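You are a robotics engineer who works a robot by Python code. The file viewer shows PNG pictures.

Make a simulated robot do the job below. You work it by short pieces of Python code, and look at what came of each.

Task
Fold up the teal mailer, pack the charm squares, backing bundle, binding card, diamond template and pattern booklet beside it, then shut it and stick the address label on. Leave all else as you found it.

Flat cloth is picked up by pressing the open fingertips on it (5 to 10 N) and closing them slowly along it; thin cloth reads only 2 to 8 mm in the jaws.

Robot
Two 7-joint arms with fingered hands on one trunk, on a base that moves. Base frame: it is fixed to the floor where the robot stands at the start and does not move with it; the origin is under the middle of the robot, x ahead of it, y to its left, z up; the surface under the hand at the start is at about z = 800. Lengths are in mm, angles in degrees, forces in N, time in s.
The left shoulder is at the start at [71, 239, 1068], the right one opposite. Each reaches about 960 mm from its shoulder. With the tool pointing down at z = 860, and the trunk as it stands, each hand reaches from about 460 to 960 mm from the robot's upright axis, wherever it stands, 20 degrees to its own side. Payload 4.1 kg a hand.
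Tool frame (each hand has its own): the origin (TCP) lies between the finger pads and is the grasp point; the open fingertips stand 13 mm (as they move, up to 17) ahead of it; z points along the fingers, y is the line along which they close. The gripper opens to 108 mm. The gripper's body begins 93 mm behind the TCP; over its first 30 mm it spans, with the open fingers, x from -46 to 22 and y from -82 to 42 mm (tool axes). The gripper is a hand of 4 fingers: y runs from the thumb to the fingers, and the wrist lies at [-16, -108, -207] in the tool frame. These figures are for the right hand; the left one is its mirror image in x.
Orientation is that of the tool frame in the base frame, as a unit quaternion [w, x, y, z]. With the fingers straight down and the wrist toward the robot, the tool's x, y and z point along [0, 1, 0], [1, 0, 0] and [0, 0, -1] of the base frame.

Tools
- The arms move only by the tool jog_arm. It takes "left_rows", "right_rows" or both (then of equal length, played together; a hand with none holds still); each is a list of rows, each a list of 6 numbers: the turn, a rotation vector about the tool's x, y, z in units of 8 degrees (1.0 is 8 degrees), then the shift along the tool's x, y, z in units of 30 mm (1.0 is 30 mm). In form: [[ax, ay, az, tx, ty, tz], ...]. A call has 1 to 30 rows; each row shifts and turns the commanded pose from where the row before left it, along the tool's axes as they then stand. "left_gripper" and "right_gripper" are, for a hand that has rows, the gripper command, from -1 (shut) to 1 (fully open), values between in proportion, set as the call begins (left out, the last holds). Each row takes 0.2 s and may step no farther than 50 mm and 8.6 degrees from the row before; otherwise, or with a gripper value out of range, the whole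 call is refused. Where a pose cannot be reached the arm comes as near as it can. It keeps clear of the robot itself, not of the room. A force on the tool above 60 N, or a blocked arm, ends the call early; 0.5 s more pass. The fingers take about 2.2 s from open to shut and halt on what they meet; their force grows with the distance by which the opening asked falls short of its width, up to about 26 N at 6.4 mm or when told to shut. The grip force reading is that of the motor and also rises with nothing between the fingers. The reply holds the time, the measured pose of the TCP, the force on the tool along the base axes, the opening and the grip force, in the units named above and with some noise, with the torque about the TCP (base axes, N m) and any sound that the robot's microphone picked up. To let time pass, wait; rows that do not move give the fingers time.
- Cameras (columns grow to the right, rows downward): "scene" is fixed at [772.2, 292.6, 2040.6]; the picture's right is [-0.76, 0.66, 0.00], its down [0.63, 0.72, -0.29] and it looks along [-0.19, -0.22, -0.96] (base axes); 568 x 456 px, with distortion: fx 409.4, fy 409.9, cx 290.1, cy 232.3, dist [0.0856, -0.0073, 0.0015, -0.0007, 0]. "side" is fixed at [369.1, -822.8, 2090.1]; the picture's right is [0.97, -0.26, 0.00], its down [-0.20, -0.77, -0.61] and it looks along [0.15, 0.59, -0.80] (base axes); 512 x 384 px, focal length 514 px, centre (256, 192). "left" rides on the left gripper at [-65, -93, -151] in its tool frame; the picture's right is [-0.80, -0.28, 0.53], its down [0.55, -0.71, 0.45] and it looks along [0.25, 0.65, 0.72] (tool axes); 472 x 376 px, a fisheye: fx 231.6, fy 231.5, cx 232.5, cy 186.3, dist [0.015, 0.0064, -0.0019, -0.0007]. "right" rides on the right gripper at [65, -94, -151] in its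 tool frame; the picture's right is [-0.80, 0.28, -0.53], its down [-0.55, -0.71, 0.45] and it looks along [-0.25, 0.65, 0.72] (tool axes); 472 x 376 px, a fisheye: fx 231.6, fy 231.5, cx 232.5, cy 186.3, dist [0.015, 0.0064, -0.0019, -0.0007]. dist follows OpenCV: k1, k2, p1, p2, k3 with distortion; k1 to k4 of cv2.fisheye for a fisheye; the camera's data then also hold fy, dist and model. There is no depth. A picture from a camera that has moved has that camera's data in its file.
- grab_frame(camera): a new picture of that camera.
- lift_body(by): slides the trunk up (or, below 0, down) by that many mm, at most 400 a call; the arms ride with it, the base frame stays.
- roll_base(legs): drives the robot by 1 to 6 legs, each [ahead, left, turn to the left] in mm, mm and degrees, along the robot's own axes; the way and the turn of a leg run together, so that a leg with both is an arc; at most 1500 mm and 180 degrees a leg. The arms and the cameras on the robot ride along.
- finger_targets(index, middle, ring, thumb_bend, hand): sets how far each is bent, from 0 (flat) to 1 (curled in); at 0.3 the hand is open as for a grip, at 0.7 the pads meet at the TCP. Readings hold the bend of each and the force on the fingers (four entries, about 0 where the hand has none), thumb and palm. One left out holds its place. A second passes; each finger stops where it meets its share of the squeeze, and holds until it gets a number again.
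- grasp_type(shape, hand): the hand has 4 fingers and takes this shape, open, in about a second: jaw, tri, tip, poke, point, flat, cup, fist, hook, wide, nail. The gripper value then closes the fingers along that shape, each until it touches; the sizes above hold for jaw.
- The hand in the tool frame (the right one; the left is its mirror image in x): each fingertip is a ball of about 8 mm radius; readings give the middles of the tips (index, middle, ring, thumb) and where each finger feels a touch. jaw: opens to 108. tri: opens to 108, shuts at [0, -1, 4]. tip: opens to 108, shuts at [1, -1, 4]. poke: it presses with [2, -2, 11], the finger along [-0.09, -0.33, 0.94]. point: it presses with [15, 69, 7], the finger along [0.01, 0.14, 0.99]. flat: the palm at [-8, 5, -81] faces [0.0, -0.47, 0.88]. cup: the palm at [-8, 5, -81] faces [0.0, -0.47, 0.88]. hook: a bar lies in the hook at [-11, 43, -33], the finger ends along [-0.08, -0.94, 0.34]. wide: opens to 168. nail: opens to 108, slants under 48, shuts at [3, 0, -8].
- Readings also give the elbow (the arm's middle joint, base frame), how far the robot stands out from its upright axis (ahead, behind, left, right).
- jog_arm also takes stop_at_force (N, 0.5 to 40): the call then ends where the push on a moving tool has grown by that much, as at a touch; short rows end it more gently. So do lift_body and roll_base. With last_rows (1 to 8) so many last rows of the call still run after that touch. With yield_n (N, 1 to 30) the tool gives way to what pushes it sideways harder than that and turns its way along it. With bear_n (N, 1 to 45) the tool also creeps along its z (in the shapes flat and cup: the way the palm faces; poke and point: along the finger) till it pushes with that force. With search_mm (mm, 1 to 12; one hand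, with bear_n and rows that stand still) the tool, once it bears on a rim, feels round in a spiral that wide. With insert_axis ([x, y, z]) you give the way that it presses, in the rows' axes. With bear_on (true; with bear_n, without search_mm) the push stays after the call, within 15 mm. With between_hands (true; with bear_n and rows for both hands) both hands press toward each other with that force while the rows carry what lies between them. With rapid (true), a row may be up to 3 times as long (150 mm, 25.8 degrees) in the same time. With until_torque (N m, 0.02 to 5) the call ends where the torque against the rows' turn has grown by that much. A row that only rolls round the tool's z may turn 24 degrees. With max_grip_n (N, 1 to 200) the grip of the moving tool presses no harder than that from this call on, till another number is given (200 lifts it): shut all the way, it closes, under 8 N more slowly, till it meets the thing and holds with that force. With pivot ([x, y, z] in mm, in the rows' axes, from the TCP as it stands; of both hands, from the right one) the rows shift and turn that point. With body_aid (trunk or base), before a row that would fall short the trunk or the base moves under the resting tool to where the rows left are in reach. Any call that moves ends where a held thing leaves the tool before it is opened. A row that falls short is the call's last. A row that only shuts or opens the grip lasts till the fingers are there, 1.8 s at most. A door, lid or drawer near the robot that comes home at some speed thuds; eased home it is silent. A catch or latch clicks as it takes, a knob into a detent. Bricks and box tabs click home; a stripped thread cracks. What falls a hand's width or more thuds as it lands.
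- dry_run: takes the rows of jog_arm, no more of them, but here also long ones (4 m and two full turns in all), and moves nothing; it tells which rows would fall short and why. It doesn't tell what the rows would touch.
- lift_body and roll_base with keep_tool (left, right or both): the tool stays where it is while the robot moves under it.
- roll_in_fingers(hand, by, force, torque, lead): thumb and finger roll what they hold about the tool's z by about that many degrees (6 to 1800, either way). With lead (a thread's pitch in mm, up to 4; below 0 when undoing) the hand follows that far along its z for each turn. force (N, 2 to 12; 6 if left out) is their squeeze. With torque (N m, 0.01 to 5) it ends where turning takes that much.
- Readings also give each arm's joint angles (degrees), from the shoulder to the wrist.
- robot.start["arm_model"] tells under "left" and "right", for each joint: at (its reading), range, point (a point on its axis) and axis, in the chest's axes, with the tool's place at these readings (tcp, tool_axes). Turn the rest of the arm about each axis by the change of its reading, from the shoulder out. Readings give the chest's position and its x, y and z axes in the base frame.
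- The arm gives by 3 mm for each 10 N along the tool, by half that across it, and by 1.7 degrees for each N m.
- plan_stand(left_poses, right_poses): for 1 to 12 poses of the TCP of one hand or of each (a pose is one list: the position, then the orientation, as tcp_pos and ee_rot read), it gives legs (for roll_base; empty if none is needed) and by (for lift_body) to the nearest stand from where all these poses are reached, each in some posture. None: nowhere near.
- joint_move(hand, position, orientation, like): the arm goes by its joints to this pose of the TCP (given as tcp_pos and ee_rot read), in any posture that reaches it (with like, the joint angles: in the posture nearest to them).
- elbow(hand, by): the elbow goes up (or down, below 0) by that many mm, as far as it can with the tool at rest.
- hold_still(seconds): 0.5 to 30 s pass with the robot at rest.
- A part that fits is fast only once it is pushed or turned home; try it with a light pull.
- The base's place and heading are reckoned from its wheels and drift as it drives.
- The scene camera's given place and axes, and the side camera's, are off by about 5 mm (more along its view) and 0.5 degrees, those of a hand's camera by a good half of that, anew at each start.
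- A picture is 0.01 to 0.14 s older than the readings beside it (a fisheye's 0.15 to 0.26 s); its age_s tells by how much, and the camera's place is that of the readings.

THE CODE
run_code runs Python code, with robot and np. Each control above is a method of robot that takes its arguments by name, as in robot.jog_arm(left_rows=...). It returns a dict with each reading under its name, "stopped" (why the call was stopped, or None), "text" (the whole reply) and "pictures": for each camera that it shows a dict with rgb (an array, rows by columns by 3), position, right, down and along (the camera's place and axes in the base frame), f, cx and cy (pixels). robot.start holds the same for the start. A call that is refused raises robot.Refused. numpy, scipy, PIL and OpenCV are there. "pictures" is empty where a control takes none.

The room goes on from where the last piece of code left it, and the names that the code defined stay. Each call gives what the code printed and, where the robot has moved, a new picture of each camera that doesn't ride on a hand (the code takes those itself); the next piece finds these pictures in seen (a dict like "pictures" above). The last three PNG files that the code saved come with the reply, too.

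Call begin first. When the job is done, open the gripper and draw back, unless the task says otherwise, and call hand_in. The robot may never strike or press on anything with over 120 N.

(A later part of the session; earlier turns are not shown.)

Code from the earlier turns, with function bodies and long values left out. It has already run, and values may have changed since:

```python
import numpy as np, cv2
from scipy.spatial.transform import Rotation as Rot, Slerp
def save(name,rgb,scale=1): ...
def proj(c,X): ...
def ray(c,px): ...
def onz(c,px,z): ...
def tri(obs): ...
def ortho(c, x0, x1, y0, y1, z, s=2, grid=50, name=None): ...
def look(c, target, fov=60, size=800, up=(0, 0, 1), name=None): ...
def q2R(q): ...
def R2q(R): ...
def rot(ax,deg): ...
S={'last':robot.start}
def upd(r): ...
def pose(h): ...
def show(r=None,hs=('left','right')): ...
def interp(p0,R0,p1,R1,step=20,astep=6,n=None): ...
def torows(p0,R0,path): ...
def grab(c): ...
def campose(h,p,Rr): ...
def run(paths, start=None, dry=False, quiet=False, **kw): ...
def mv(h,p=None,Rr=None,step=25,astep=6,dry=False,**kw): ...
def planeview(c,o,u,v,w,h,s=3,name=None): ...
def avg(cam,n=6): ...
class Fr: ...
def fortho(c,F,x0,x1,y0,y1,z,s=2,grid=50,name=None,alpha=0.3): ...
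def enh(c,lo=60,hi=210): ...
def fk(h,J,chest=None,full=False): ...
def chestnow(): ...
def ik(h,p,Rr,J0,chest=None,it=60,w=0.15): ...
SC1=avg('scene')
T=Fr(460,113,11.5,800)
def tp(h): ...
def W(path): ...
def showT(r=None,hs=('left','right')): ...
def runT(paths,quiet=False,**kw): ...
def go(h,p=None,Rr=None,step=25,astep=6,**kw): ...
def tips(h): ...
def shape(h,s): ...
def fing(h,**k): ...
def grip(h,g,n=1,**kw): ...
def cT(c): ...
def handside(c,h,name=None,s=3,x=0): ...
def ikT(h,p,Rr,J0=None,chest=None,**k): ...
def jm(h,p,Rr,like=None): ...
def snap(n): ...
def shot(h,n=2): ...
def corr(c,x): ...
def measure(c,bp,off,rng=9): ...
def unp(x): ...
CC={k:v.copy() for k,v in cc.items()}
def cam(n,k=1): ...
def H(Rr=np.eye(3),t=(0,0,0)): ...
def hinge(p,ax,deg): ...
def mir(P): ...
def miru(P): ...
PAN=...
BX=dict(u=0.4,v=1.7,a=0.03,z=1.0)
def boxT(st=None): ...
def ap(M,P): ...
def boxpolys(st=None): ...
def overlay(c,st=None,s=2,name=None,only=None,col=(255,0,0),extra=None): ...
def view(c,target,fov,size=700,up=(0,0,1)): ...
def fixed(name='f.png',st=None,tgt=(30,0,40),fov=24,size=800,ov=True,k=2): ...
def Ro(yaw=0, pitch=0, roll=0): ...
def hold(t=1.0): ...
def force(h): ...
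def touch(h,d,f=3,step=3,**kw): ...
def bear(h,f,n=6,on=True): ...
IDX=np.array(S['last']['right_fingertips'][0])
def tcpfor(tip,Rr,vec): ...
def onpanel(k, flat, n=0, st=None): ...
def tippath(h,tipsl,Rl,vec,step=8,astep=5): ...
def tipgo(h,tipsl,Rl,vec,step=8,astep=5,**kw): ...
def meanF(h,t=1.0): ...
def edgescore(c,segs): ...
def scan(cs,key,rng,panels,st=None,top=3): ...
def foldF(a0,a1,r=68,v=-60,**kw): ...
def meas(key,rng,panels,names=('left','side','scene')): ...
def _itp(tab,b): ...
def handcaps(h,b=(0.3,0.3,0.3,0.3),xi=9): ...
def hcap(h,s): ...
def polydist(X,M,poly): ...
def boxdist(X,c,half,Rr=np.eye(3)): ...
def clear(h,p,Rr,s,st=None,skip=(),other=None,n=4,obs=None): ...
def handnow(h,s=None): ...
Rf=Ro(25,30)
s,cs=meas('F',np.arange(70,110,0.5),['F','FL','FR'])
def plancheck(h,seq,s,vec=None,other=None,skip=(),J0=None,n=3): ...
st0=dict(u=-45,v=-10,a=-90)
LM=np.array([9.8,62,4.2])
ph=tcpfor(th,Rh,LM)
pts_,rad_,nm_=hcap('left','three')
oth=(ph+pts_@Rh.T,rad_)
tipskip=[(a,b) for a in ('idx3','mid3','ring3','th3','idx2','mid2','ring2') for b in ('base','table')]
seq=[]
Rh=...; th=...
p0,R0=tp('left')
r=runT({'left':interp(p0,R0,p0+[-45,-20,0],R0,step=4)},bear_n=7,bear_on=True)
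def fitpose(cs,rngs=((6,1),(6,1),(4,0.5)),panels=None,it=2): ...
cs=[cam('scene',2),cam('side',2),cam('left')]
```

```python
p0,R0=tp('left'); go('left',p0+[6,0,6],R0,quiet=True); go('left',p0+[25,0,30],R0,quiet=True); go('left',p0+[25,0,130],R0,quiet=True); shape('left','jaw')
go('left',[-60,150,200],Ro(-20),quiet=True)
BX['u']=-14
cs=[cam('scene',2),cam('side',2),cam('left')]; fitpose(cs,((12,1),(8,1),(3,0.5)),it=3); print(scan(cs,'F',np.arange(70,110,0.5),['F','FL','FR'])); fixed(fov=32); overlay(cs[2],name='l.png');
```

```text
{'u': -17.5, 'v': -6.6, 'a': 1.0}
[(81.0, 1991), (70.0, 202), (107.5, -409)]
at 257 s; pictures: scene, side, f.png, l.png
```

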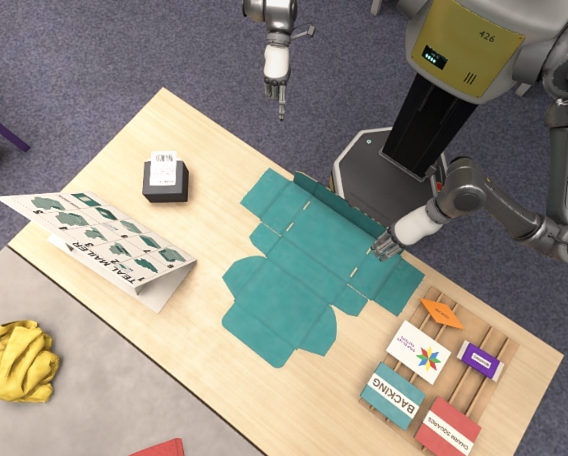

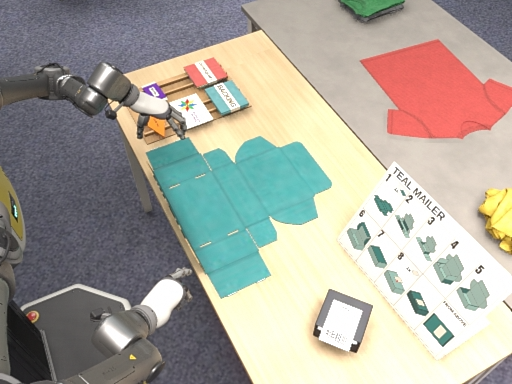

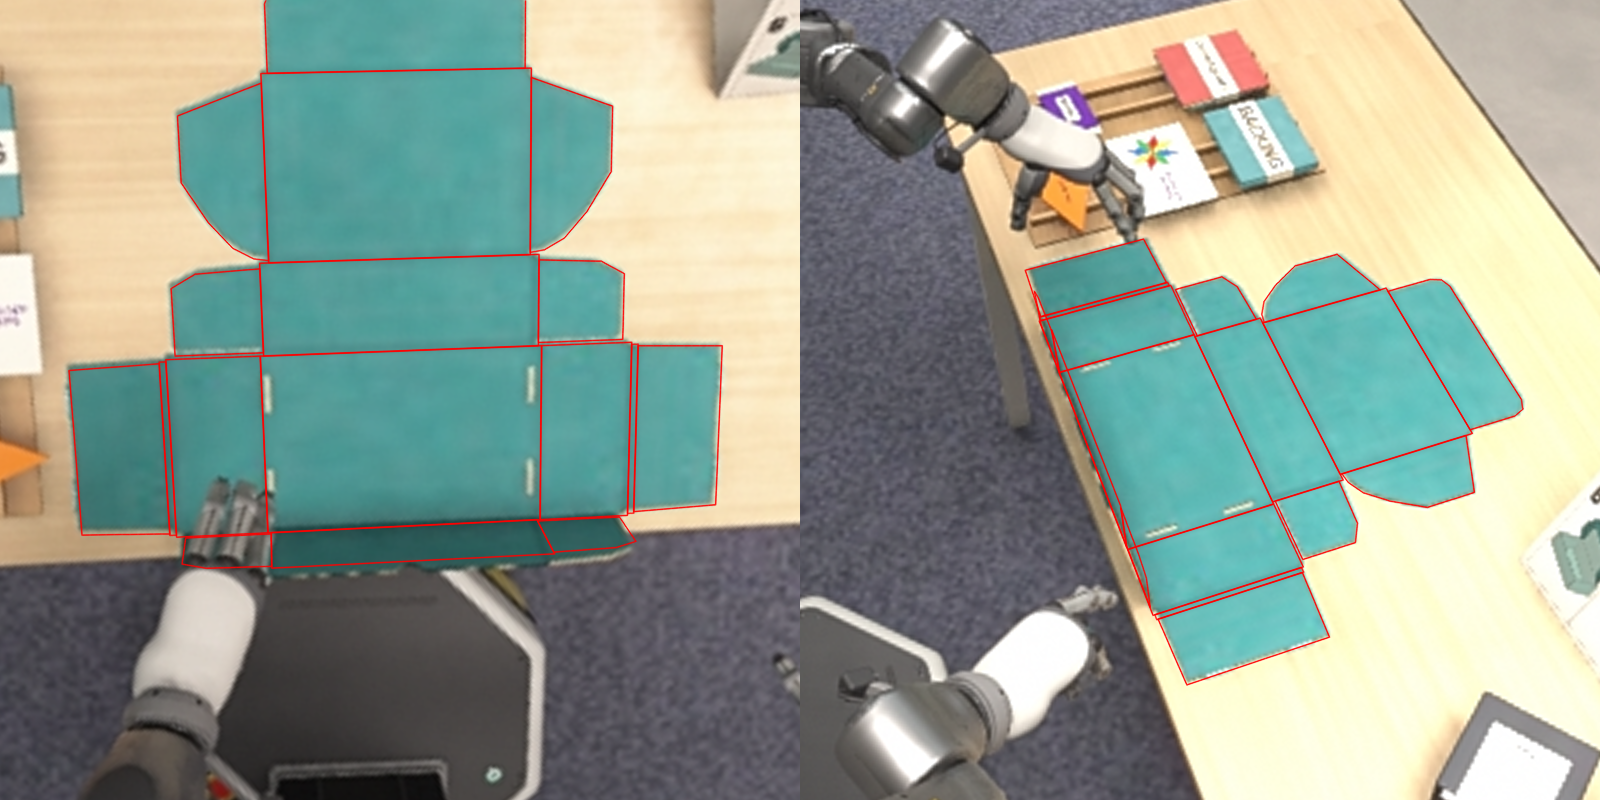

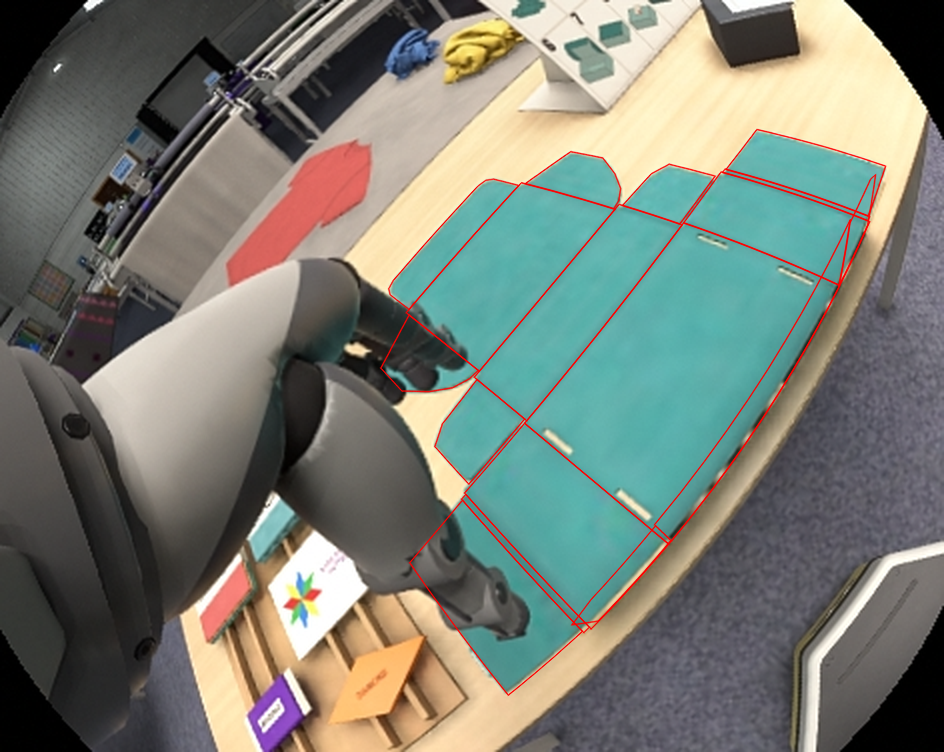

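```python
BX['F']=81.
def boxM(st=None): return boxT(st)['base']
def inbox(p,st=None):
    s=dict(BX); s.update(st or {}); return np.array([s['u'],s['v'],0])+rot('z',s['a'])@np.array(p,float)
def Rb(yaw=0,pitch=0,roll=0,st=None):
    s=dict(BX); s.update(st or {}); return Ro(yaw+s['a'],pitch,roll)
pg=inbox([-90,45,55]); Rg=Rb(0,4)
print(ikT('left',pg,Rg),clear('left',pg,Rg,'jaw'))
go('left',pg+[0,0,70],Rg,quiet=True,left_gripper=0.0); grip('left',0.0,n=4)
go('left',pg,Rg,step=10,stop_at_force=4)
r=grip('left',-1,max_grip_n=12); r=hold(1.5); showT(r,('left',))
def carry(h,to,step=6,astep=2.5,**kw):
    # move the hand so that the box frame goes to (u,v,a)
    p0,R0=tp(h); a0=BX['a']; c0=np.array([BX['u'],BX['v'],0]); c1=np.array([to[0],to[1],0.]); rel=rot('z',-a0)@(p0-c0)
    n=int(max(1,np.ceil(max(np.linalg.norm(c1-c0)/step,abs(to[2]-a0)/astep))))
    path=[]
    for i in range(1,n+1):
        f=i/n; a=a0+(to[2]-a0)*f; path.append((c0+(c1-c0)*f+rot('z',a)@rel,rot('z',a-a0)@R0))
    r=runT({h:path},**kw)
    if not kw.get('dry'): BX['u'],BX['v'],BX['a']=to
    return r
carry('left',(-45,-15,-10),stop_at_force=8)
cs=[cam('scene',2),cam('side',2),cam('left')]; fitpose(cs,((12,1),(12,1),(6,0.5)),it=3); fixed(fov=36); overlay(cs[2],name='l.png');
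```

```text
(array([ 16.31389213,  12.68538527, -52.58012429, 120.91806719, -14.76721139, -98.15896503,  56.27324188]), np.float64(2.702209577988897e-13), np.float64(16.841034973937155)) [(31, 'th1', 'F'), (44, 'idx3', 'base'), (47, 'idx3', 'table'), (70, 'ring3', 'L')]
t 263.0 stopped: None
  left p [-107.5   37.2   54.8] F [-0.3  0.4 -0.1] w 53.1 ff [0.0, 0.0, 0.0, 0.0, 0.0, 0.1] J [  30   26  -67  124   -3 -101   78]
t 267.0 stopped: None
  left p [-107.4   37.    54.9] F [-0.4  0.4  0.4] w 0.0 ff [5.7, 3.0, 2.6, 0.1, 11.4, 0.1] J [  30   26  -67  124   -3 -101   78]
   left_mean force [0.32, -0.12, -0.25]
   left_touch [[-9.3, -2.0, 4.6], [10.6, -1.5, 4.9], [26.9, -3.6, 1.6], [-1.3, -6.1, 3.6]]
   right_mean force [0.01, 0.07, -0.05]
t 268.5 stopped: None
  left p [-127.2   44.5   56.1] F [-0.4  0.3  1.4] w 0.0 ff [8.7, 2.2, 0.4, 0.0, 11.1, 0.1] J [ 29  31 -69 129  -1 -94  72]
   left_touch [[-9.9, -1.0, 5.8], [9.7, -4.2, 4.4], [25.4, -6.5, -0.2], [0.2, -4.9, 1.9]]
{'u': -37.8, 'v': 3.0, 'a': -0.7}
at 269 s; pictures: scene, side, f.png, l.png
```

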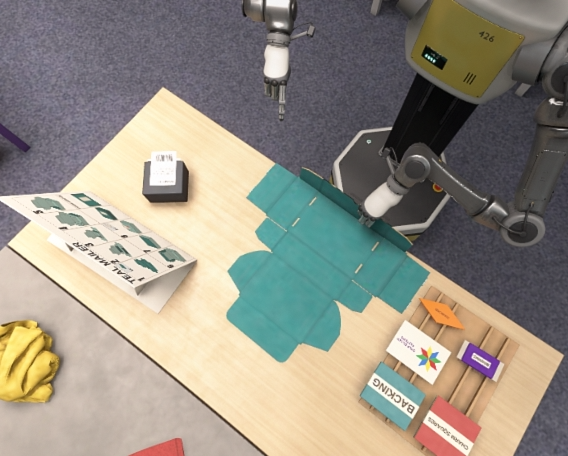

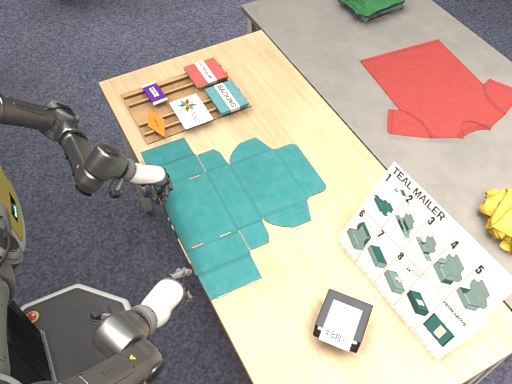

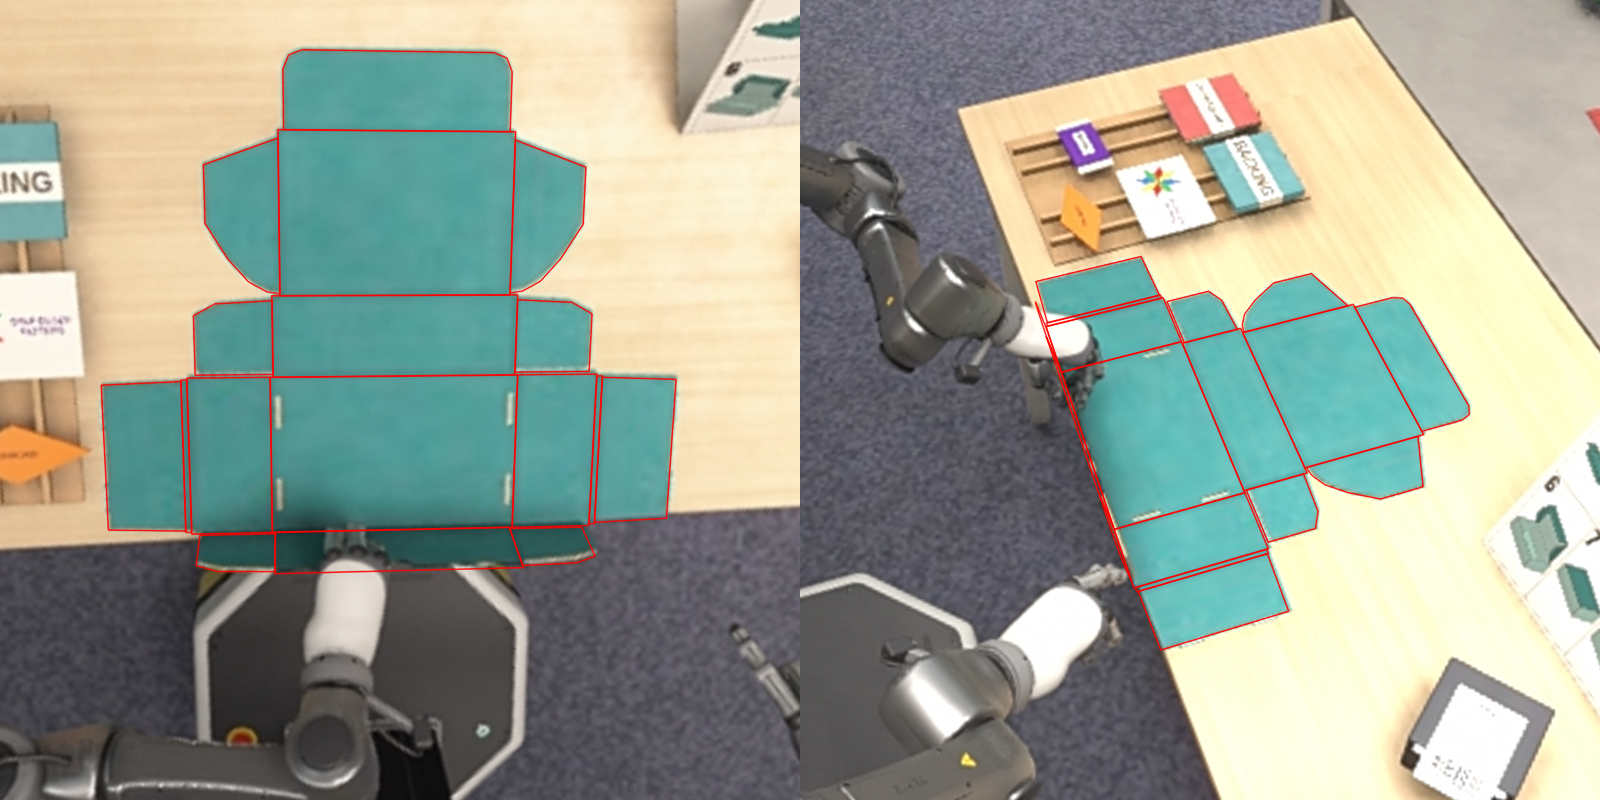

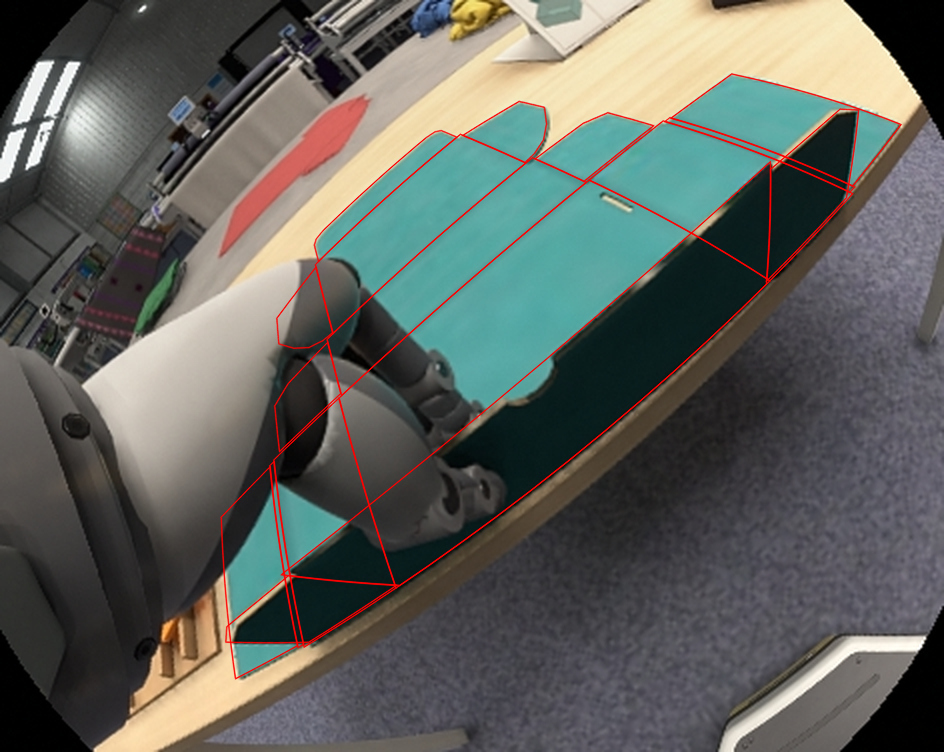

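```python
p0,R0=tp('left'); go('left',p0,Rb(-3,4),quiet=True)
Rp=Ro(80,0); c0=inbox([0,0,0])
print(clear('right',tcpfor(c0+[0,0,12],Rp,IDX),Rp,'point',other=handnow('left'),skip=tipskip),ikT('right',tcpfor(c0+[0,0,12],Rp,IDX),Rp))
tipgo('right',[c0+[0,-150,170],c0+[0,0,60],c0+[0,0,22]],Rp,IDX,step=25,quiet=True)
touch('right',[0,0,-15],2,step=2,quiet=True); bear('right',7,8); print(tips('right')[0],S['last']['right_fingertips'])
carry('left',(BX['u'],BX['v'],-20),stop_at_force=8)
cs=[cam('scene',2),cam('side',2),cam('left')]; fitpose(cs,((8,1),(8,1),(8,0.5)),it=3); fixed(fov=40)
```

```text
[(23, 'th2', 'base'), (26, 'th2', 'table'), (56, 'ring1', 'B'), (61, 'th2', 'R')] (array([ 67.56564547,  45.35110856, -97.03552969,  83.22429852, -62.85873875,  26.65690161, 126.75845529]), np.float64(3.732040807718314e-13), np.float64(45.2415447108219))
t 274.9 stopped: None
  right p [-195.1 -340.1  155.4] F [-0.3 -0.1 -0.1] w 0.0 ff [0.0, 0.1, 0.0, 0.0, 0.1, 0.0] J [ 28 108 -75 129 -83 -14 160]
   left_mean force [-0.21, -0.1, 0.03]
   left_touch [[-7.9, -1.9, 4.5], [8.5, -3.1, 4.2], [27.3, -5.1, 0.1], [-0.4, -5.0, 3.3]]
   right_mean force [0.08, 0.06, 0.02]
   right_still pressing with 7
[-148.556352   -293.32012321  177.38601842] [[14.8, 68.0, 0.0], [-10.4, -7.9, -61.1], [-27.9, -9.3, -67.6], [11.7, 34.0, -28.7]]
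t 277.3 stopped: None
  left p [-106.8   70.9   55.4] F [-0.8 -0.8  1.7] w 0.0 ff [11.5, 0.8, 0.0, 0.0, 12.3, 0.0] J [ 31  41 -67 130   7 -77  63]
   left_touch [[-10.0, -0.5, 4.9], [9.0, -5.0, 4.8], None, [0.7, -5.7, 2.9]]
   right_still pressing with 7
{'u': -26.0, 'v': 18.3, 'a': -9.8}
at 277 s; pictures: scene, side, f.png
```

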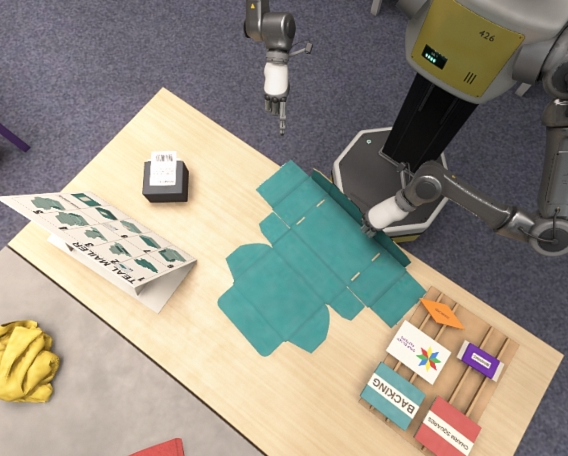

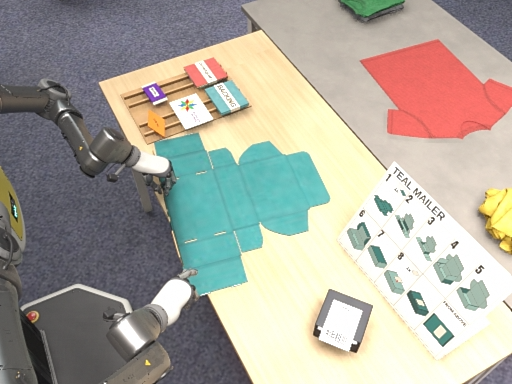

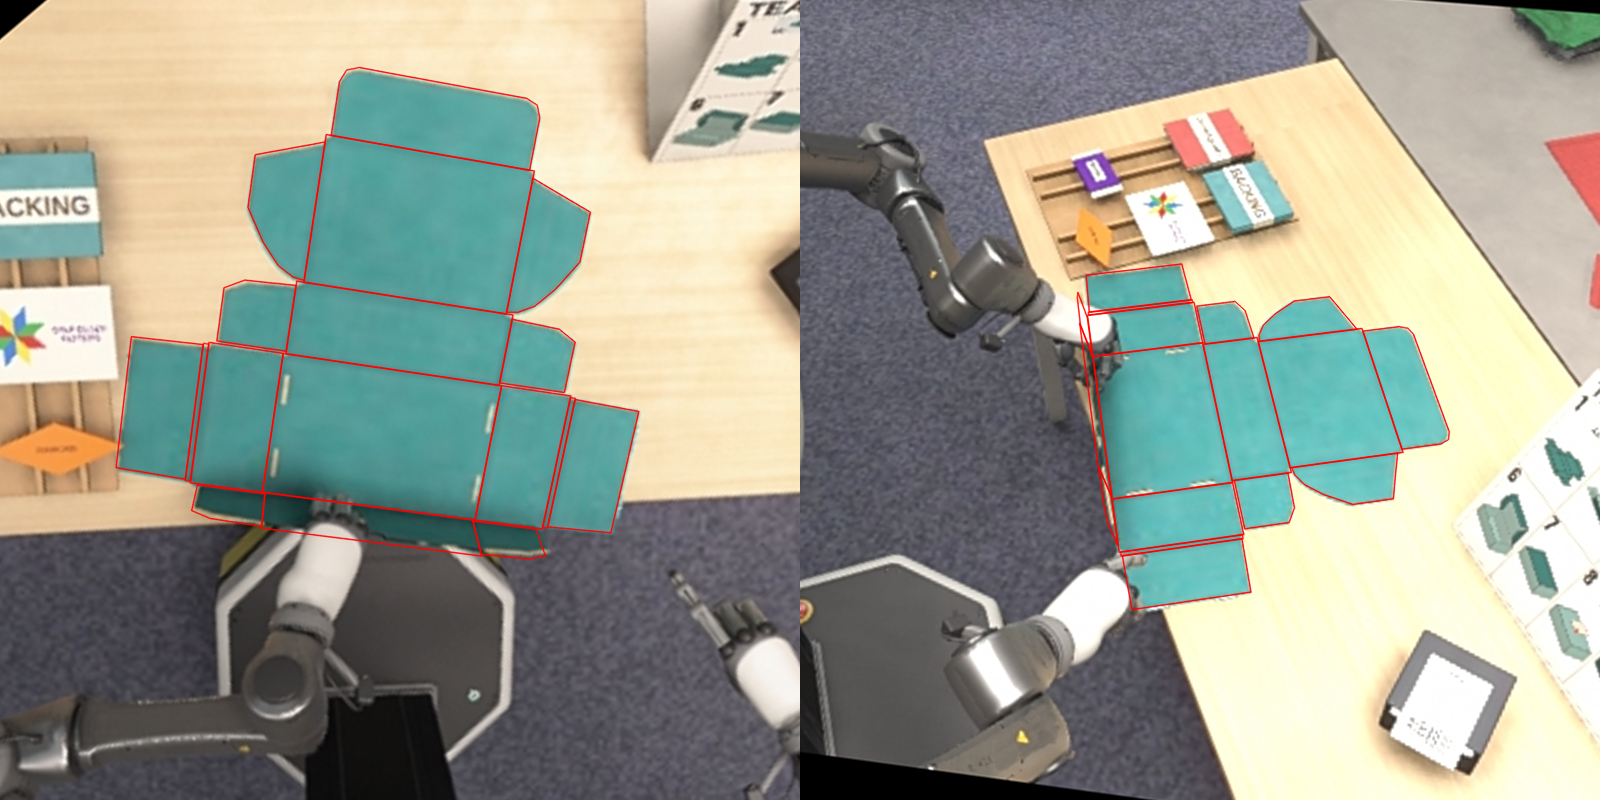

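```python
lib11=r'''
class Short(Exception): pass
def runT(paths,quiet=False,lax=False,**kw):
    r=run({h:W(p) for h,p in paths.items()},quiet=True,**kw)
    if kw.get('dry'): print(r['text']); return r
    bad=None
    for h,pa in paths.items():
        p,Rr=tp(h); d=np.linalg.norm(p-pa[-1][0]); a=np.degrees(Rot.from_matrix(Rr.T@pa[-1][1]).magnitude())
        if d>8 or a>5 or r['stopped'] or any('out of reach' in k for k in r): bad=(h,round(d,1),round(a,1))
    if not quiet or (bad and not lax): showT(r,tuple(paths))
    if bad and not lax: raise Short(str(bad))
    return r
def touch(h,d,f=3,step=3,**kw):
    p,Rr=tp(h); r=go(h,p+np.array(d,float),Rr,step=step,stop_at_force=f,lax=True,**kw)
    if not r['stopped']: print('touch: nothing met')
    return r
def showT(r=None,hs=('left','right')):
    r=r or S['last']
    print('t',r.get('time'),('STOP: '+r['stopped'][:110]) if r.get('stopped') else '')
    for h in hs:
        print(' ',h,'p',np.round(T.l(r[h+'_tcp_pos']),1),'F',np.round(np.array(r[h+'_contact_force'])@T.R,1),'w',r[h+'_gripper_width'],'ff',r[h+'_finger forces'],'J',np.round(r[h+'_joint angles']).astype(int))
    for k in r:
        if k not in robot.start and k!='pictures' and 'allow a turn' not in k and 'mean force' not in k and not k.startswith('stopped') and not any(k.startswith(o+'_') for o in ('left','right') if o not in hs): print('  ',k,r[k])
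def bestik(h,p,Rr,seeds=None):
    out=[]
    for J0 in seeds or ([60,50,-60,105,60,-65,35],[55,40,-70,95,85,-40,-25],[0,40,-45,100,0,20,20],[10,30,-50,110,-20,-50,50],[40,50,-50,100,100,-40,-80]):
        J,e,m=ikT(h,np.array(p,float),Rr,J0)
        if e<1: out.append((m,J))
    out.sort(key=lambda a:-a[0]); return out
'''
open('lib11.py','w').write(lib11); exec(lib11)
p0,R0=tp('left'); go('left',p0+[-14,-22,0],R0,step=5,stop_at_force=8,quiet=True)
BX['u']-=14;BX['v']-=20
cs=[cam('scene',2),cam('side',2),cam('left')]; fitpose(cs,((8,1),(8,1),(8,0.5)),it=3)
pr=tcpfor([-60,-220,200],Rp,IDX)
for m,J in bestik('right',pr,Rp): print(round(m),J.round())
for m,J in bestik('right',tcpfor([-40,0,12],Rp,IDX),Rp): print(round(m),J.round())
```

```text
{'u': -41.5, 'v': -9.5, 'a': -11.5}
46 [ 72.  81. -90.  98. -46.  48. 107.]
27 [ 44.  75. -40. 117. 105. -63. -36.]
27 [ 44.  75. -41. 117. 106. -63. -36.]
27 [ 45.  76. -43. 117. 106. -62. -37.]
27 [ 48.  77. -47. 117. 108. -60. -38.]
38 [ 44.  42. -62. 106.  69. -53. -18.]
38 [ 45.  42. -63. 106.  69. -51. -17.]
38 [ 46.  43. -64. 106.  69. -51. -17.]
38 [ 49.  44. -68. 106.  70. -47. -16.]
25 [  84.   44. -122.  105.   58.   -5.   20.]
at 279 s; pictures: scene, side
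```

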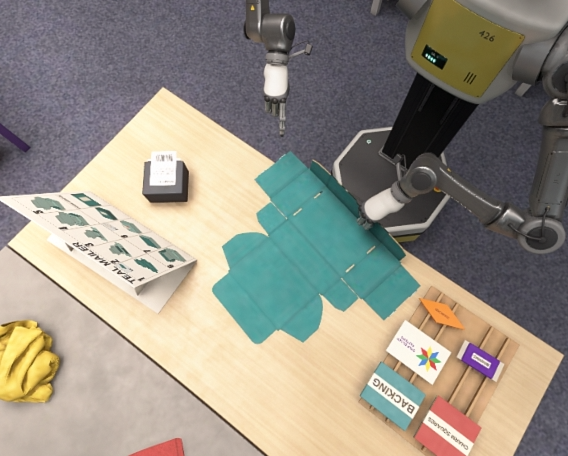

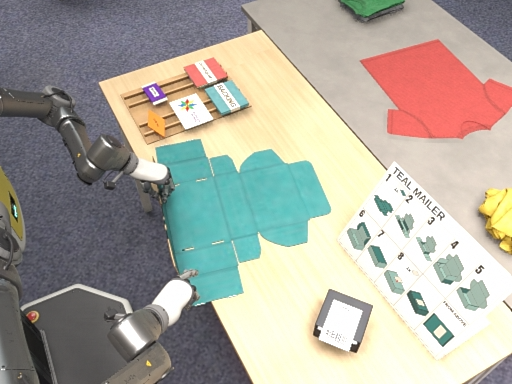

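```python
p0,R0=tp('right'); go('right',p0+[20,30,70],Ro(35,10),lax=True)
jm('right',[-60,-280,230],Ro(70,0),[48,77,-47,117,100,-60,-30])
c0=inbox([0,0,0])
tipgo('right',[c0+[0,-60,150],c0+[0,0,60],c0+[0,0,22]],Rp,IDX,step=25)
touch('right',[0,0,-15],2,step=2,quiet=True); bear('right',7,8); print(tips('right')[0],S['last']['right_fingertips'])
p0,R0=tp('left'); go('left',p0,Rb(-3,4),quiet=True)
carry('left',(BX['u'],BX['v'],-28),stop_at_force=8)
cs=[cam('scene',2),cam('side',2),cam('left')]; fitpose(cs,((8,1),(8,1),(8,0.5)),it=3); fixed(fov=40)
```

```text
t 281.1 
  right p [-168.1 -303.7  209.8] F [0.4 0.3 0.7] w 0.0 ff [0.0, 0.1, 0.0, 0.0, 0.0, 0.0] J [  83  108 -123  144    5  -16   74]
t 283.9 
  right p [ -60.3 -279.3  231.3] F [ 0.1 -0.8  0.1] w 0.0 ff [0.0, 0.0, 0.0, 0.0, 0.0, 0.1] J [ 45  80 -42 123 102 -57 -22]
t 288.0 
  right p [-39.5 -81.2  19.9] F [-0.3 -0.3 -0.2] w 0.0 ff [0.0, 0.0, 0.0, 0.0, 0.1, 0.1] J [ 45  45 -62 108  70 -52 -17]
t 292.2 
  right p [-37.3 -79.6   7.7] F [ 0.  -1.8  5.2] w 103.5 ff [5.7, 0.0, 0.1, 0.0, 0.0, 0.0] J [ 44  44 -62 106  70 -51 -19]
   right_still pressing with 7
   right_touch [[16.0, 70.2, 5.0], None, None, None]
[-40.33259187  -9.60025446   8.20905434] [[15.0, 68.4, -0.1], [-10.4, -7.9, -61.1], [-27.9, -9.3, -67.6], [11.7, 34.0, -28.7]]
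t 295.0 
  left p [-101.2   69.8   54.4] F [-2.2 -2.5  0. ] w 0.0 ff [10.1, 1.1, 0.1, 0.1, 12.0, 0.1] J [ 33  44 -67 129  13 -70  57]
   left_touch [[-9.5, -3.3, 4.5], [9.8, -6.2, 2.8], None, [0.9, -7.0, 3.6]]
{'u': -41.3, 'v': -3.2, 'a': -23.0}
at 295 s; pictures: scene, side, f.png
```

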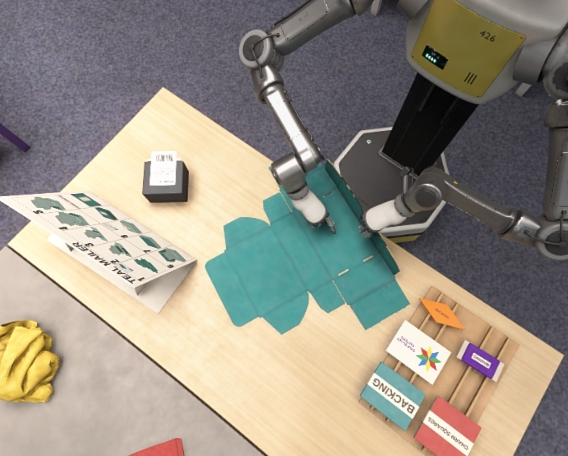

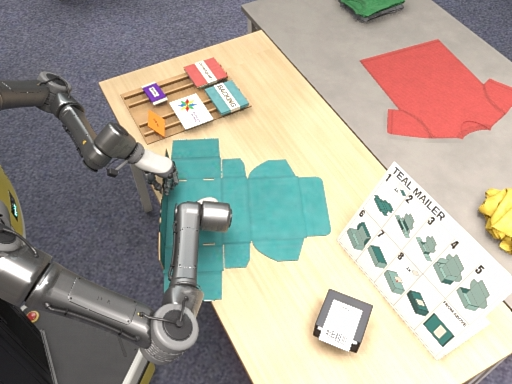

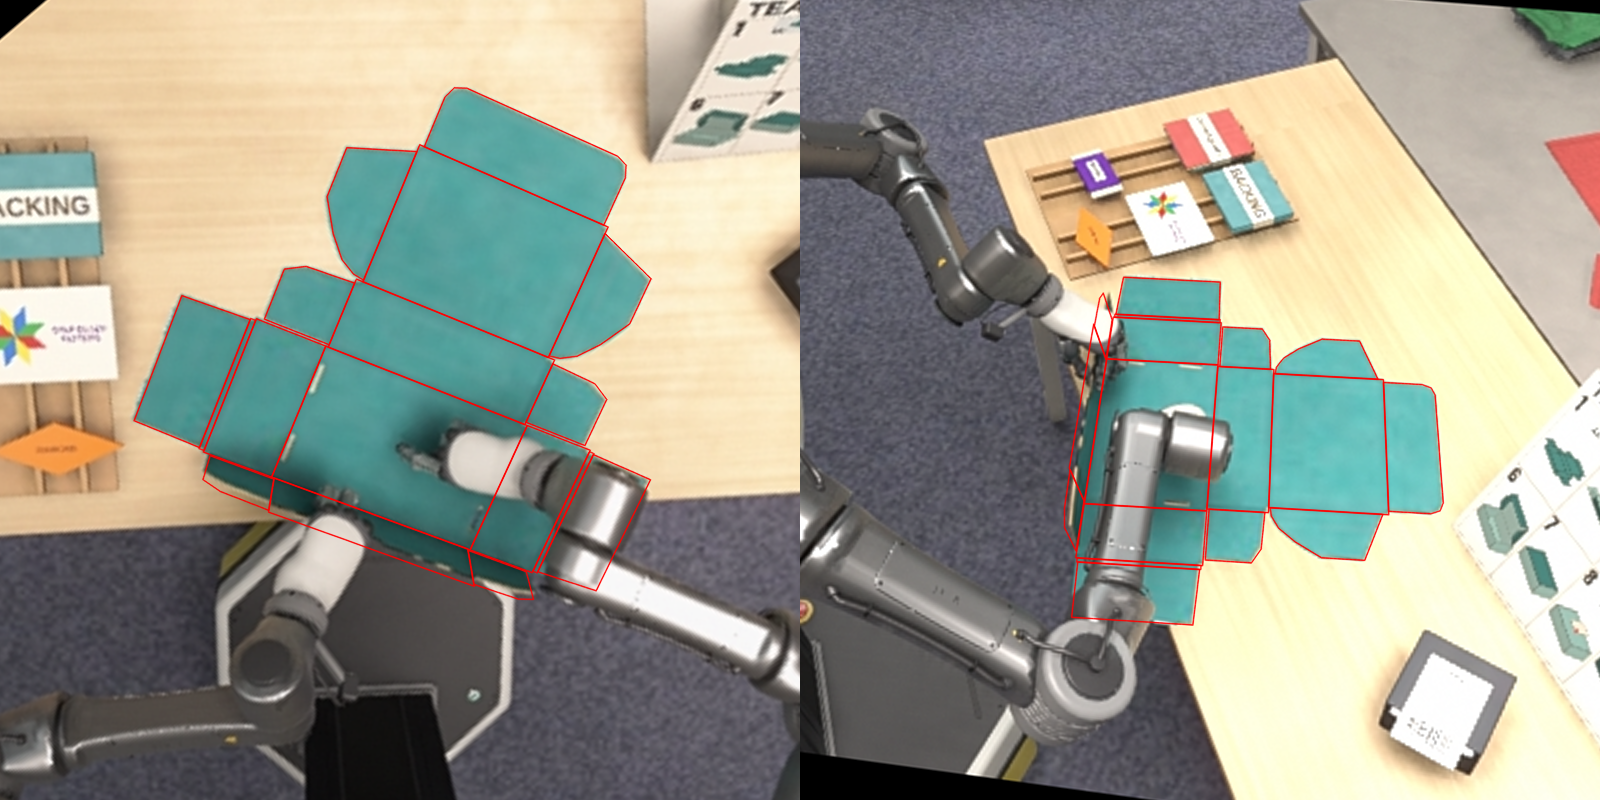

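```python
bear('right',13,6)
for a in (-45,-68,-91):
    carry('left',(BX['u'],BX['v'],a),stop_at_force=10,quiet=True)
    cs=[cam('scene',2),cam('side',2),cam('left')]; fitpose(cs,((8,1),(8,1),(8,0.5)),it=3); print(force('left').round(1),S['last']['left_finger forces'])
print(scan(cs,'F',np.arange(70,110,0.5),['F','FL','FR']))
fixed(fov=40)
```

```text
t 296.7 
  right p [-35.6 -76.    5.9] F [ 1.4  1.  15.8] w 0.0 ff [15.4, 0.0, 0.1, 0.0, 0.1, 0.1] J [ 44  44 -62 106  70 -50 -20]
   right_still pressing with 13
   right_touch [[16.8, 71.9, 5.2], None, None, None]
{'u': -31.8, 'v': 9.1, 'a': -36.3}
[-4.9 -3.2 -1. ] [8.5, 1.8, 0.0, 0.0, 11.5, 0.1]
{'u': -19.5, 'v': 4.9, 'a': -57.9}
[-7.  -1.1  0.5] [10.2, 0.7, 0.0, 0.1, 12.9, 0.0]
{'u': -10.3, 'v': -3.4, 'a': -84.3}
[-4.1 -0.3  2.1] [17.6, 0.3, 0.1, 0.1, 18.0, 0.1]
[(89.5, 1775), (92.0, 1599), (75.0, 1)]
at 305 s; pictures: scene, side, f.png
```

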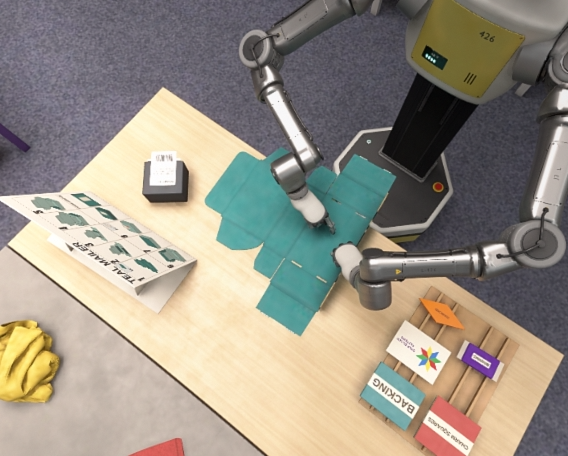

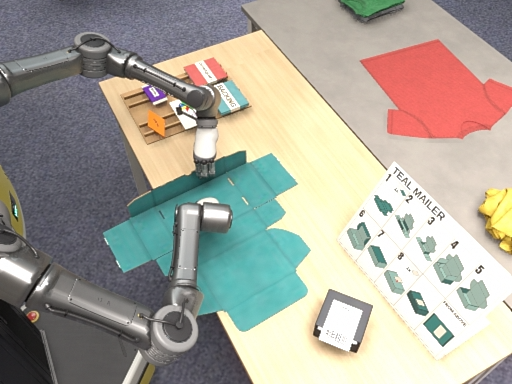

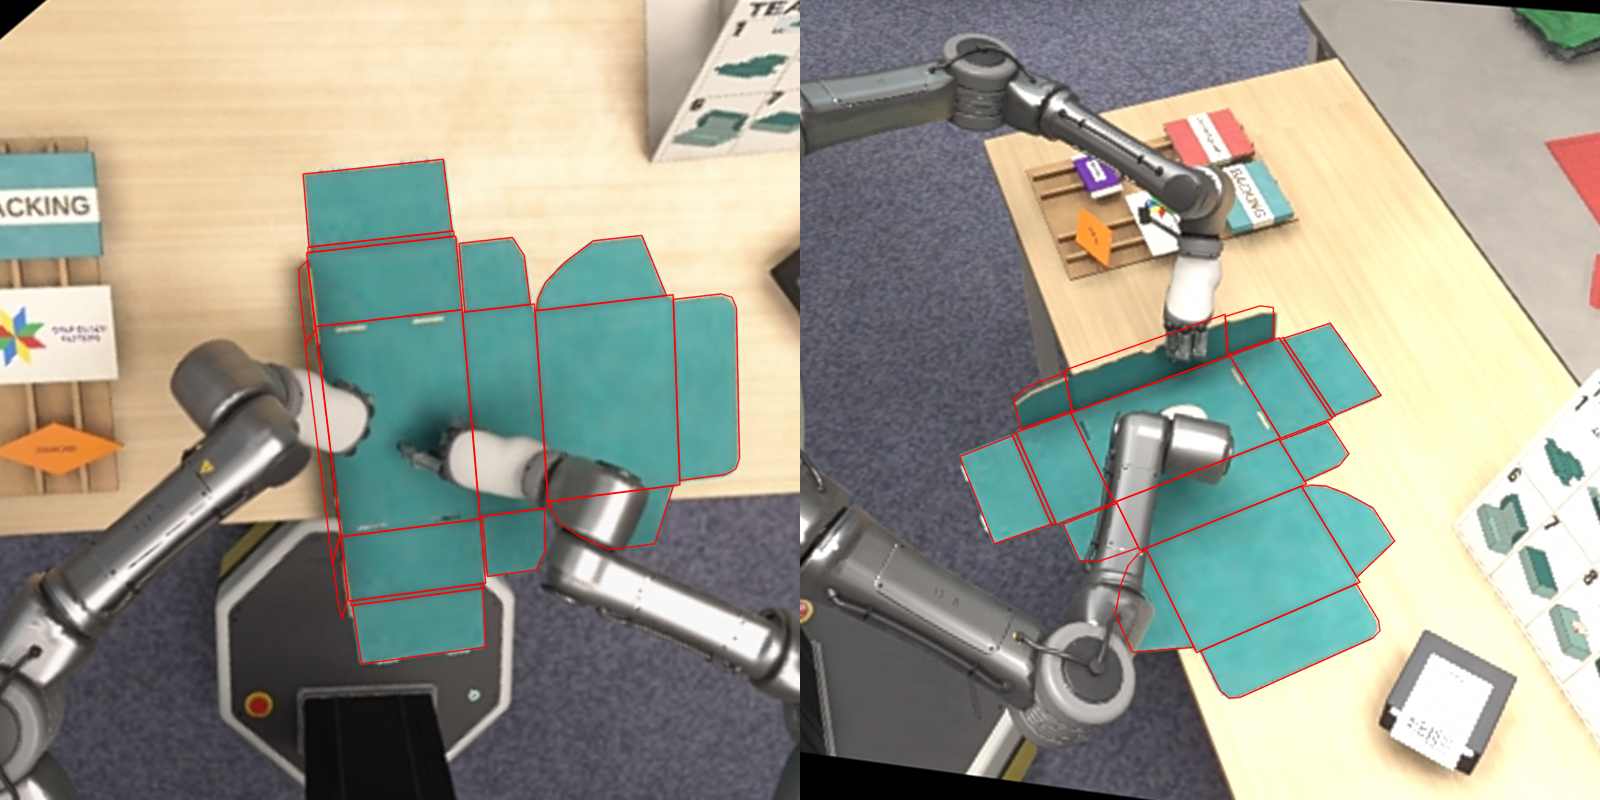

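```python
BX['F']=90.5
pl,Rl=tp('left'); print(pl,rot('z',-BX['a'])@(pl-inbox([0,0,0])))
t0=tips('right')[0]
tipgo('right',[t0+[0,0,15],t0+[0,-20,130]],Rp,IDX,step=20,quiet=True)
cs=[cam('scene',2),cam('side',2),cam('left')]; fitpose(cs,((4,1),(4,1),(2,0.5)),it=2)
Rq=Ro(70,10); q0=inbox([100,-262,-10])
print(clear('right',tcpfor(q0,Rq,IDX),Rq,'point'),ikT('right',tcpfor(q0,Rq,IDX),Rq))
tipgo('right',[[-150,-140,140],q0+[0,0,80]],Rq,IDX,step=20,quiet=True)
tipgo('right',[q0],Rq,IDX,step=8,stop_at_force=3,quiet=True)
pl,Rl=tp('left'); a0=BX['a']; a1=-95; c0=inbox([0,0,0]); pathL=[];tl=[]
n=14; pv=np.array([pl[0],pl[1],0])
for i in range(n+1):
    f=i/n; da=(a1-a0)*f; sh=np.array([-8*f,0,0]); cN=pv+sh+rot('z',da)@(c0-pv); st=dict(u=cN[0],v=cN[1],a=a0+da)
    pathL.append((pl+sh,rot('z',da*0.6)@Rl)); tl.append(inbox([87,-262,-10],st))
tipgo('right',[tl[0]],Rq,IDX,step=3,quiet=True)
runT({'left':pathL[1:],'right':[(tcpfor(t,Rq,IDX),Rq) for t in tl[1:]]},stop_at_force=8)
BX.update(st)
tipgo('right',[inbox([105,-262,-10])],Rq,IDX,quiet=True)
cs=[cam('scene',2),cam('side',2),cam('left')]; fitpose(cs,((8,1),(8,1),(5,0.5)),it=3); fixed(fov=40)
```

```text
[27.62745371 81.12048941 55.2       ] [-80.33563855  46.13447792  55.2       ]
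{'u': -18.3, 'v': 1.1, 'a': -86.3}
[(14, 'idx3', 'Ri'), (33, 'ring1', 'BR'), (38, 'idx3', 'Rs'), (43, 'idx3', 'R')] (array([  6.30031339,  69.56220751, -65.21386143, 135.97064979,  28.03394494, -25.101799  ,   3.38035398]), np.float64(4.3707634215206245e-13), np.float64(8.029350213288382))
t 320.3 
  left p [21.  79.5 54.7] F [ 0.3 -1.  -0.3] w 0.0 ff [8.0, 3.9, 0.1, 0.0, 11.6, 0.0] J [ 67  37 -72  75 119 -71 -83]
  right p [-315.3 -122.7  -22.9] F [-0.1 -0.6  0.2] w 0.0 ff [0.0, 0.1, 0.0, 0.0, 0.1, 0.1] J [ 12  64 -80 136   3 -30  25]
   left_touch [[-9.8, -1.2, 5.2], [9.0, -6.2, 2.3], None, [0.4, -6.9, 3.4]]
{'u': -50.4, 'v': 17.8, 'a': -109.5}
at 321 s; pictures: scene, side, f.png
```

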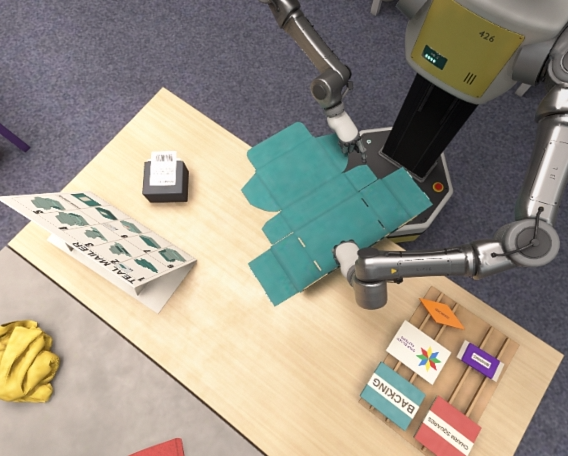

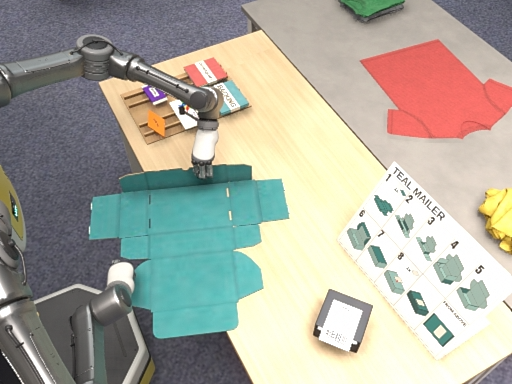

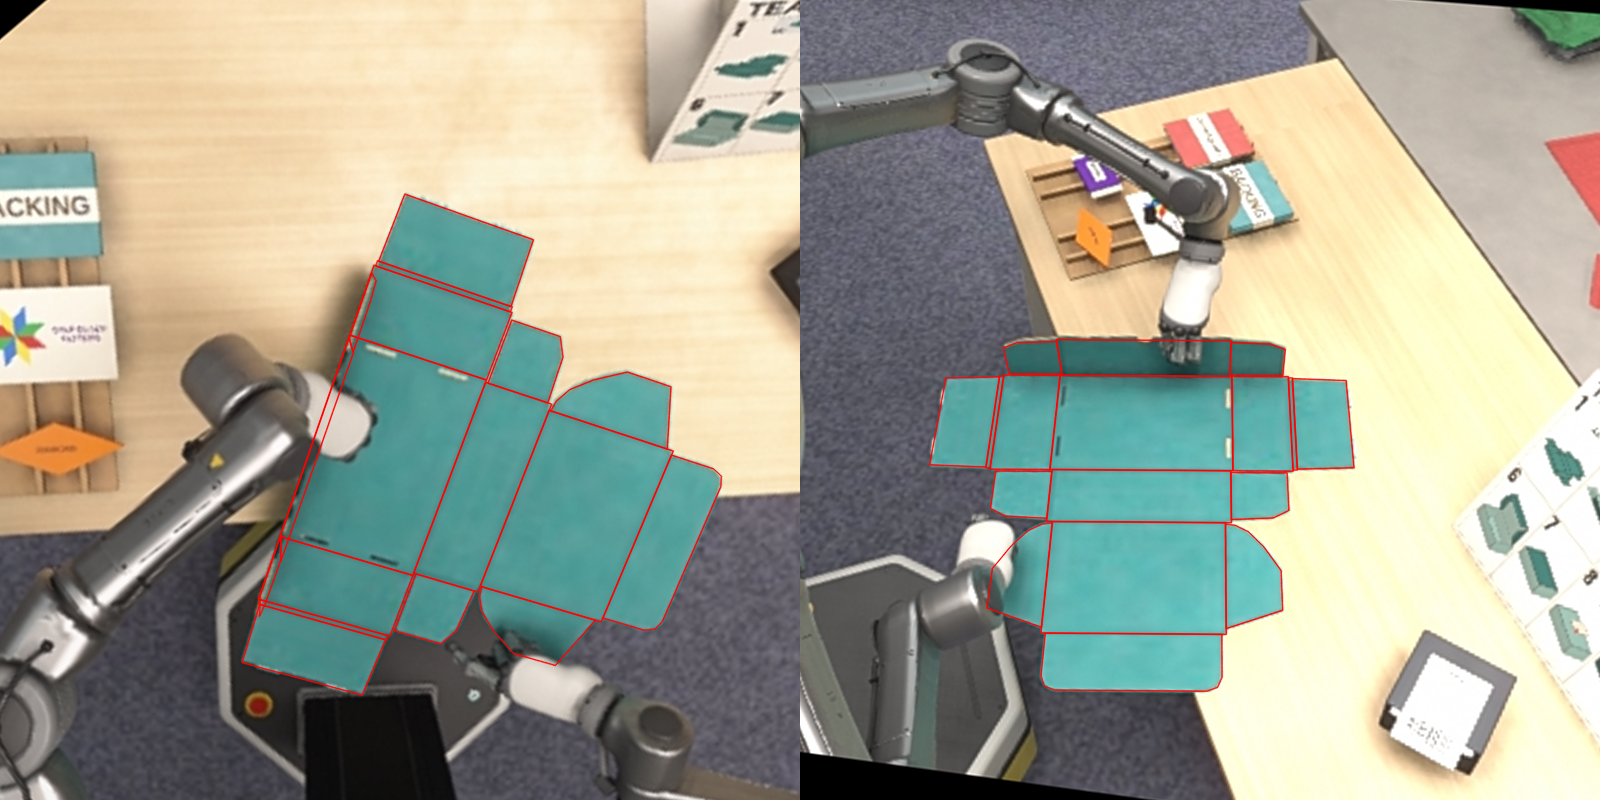

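```python
t0=tips('right')[0]
tipgo('right',[t0+[0,0,120],[-200,-300,180]],Rq,IDX,step=15,quiet=True)
cs=[cam('scene',2),cam('side',2),cam('left')]; fitpose(cs,((4,1),(4,1),(3,0.5)),it=2)
pl,Rl=tp('left'); print('hand yaw',np.degrees(np.arctan2(Rl[1,1],Rl[0,1])))
go('left',pl,rot('z',10)@Rl,astep=1.5)
hold(1); BX['a']+=8; BX['u']+=10;BX['v']-=10
cs=[cam('scene',2),cam('side',2),cam('left')]; fitpose(cs,((10,1),(10,1),(8,0.5)),it=3); fixed(fov=40)
```

```text
{'u': -53.4, 'v': 20.8, 'a': -112.0}
hand yaw -123.16158804614648
t 329.0 
  left p [20.  80.1 56.5] F [-0.3 -0.1 -0.2] w 0.0 ff [4.8, 4.6, 1.2, 0.0, 10.5, 0.0] J [ 66  40 -73  81 116 -62 -73]
   left_touch [[-8.2, -4.8, 4.6], [10.2, -3.5, 2.4], [28.0, -5.1, -1.0], [-0.4, -7.0, 2.4]]
{'u': -52.6, 'v': 22.1, 'a': -111.5}
at 330 s; pictures: scene, side, f.png
```

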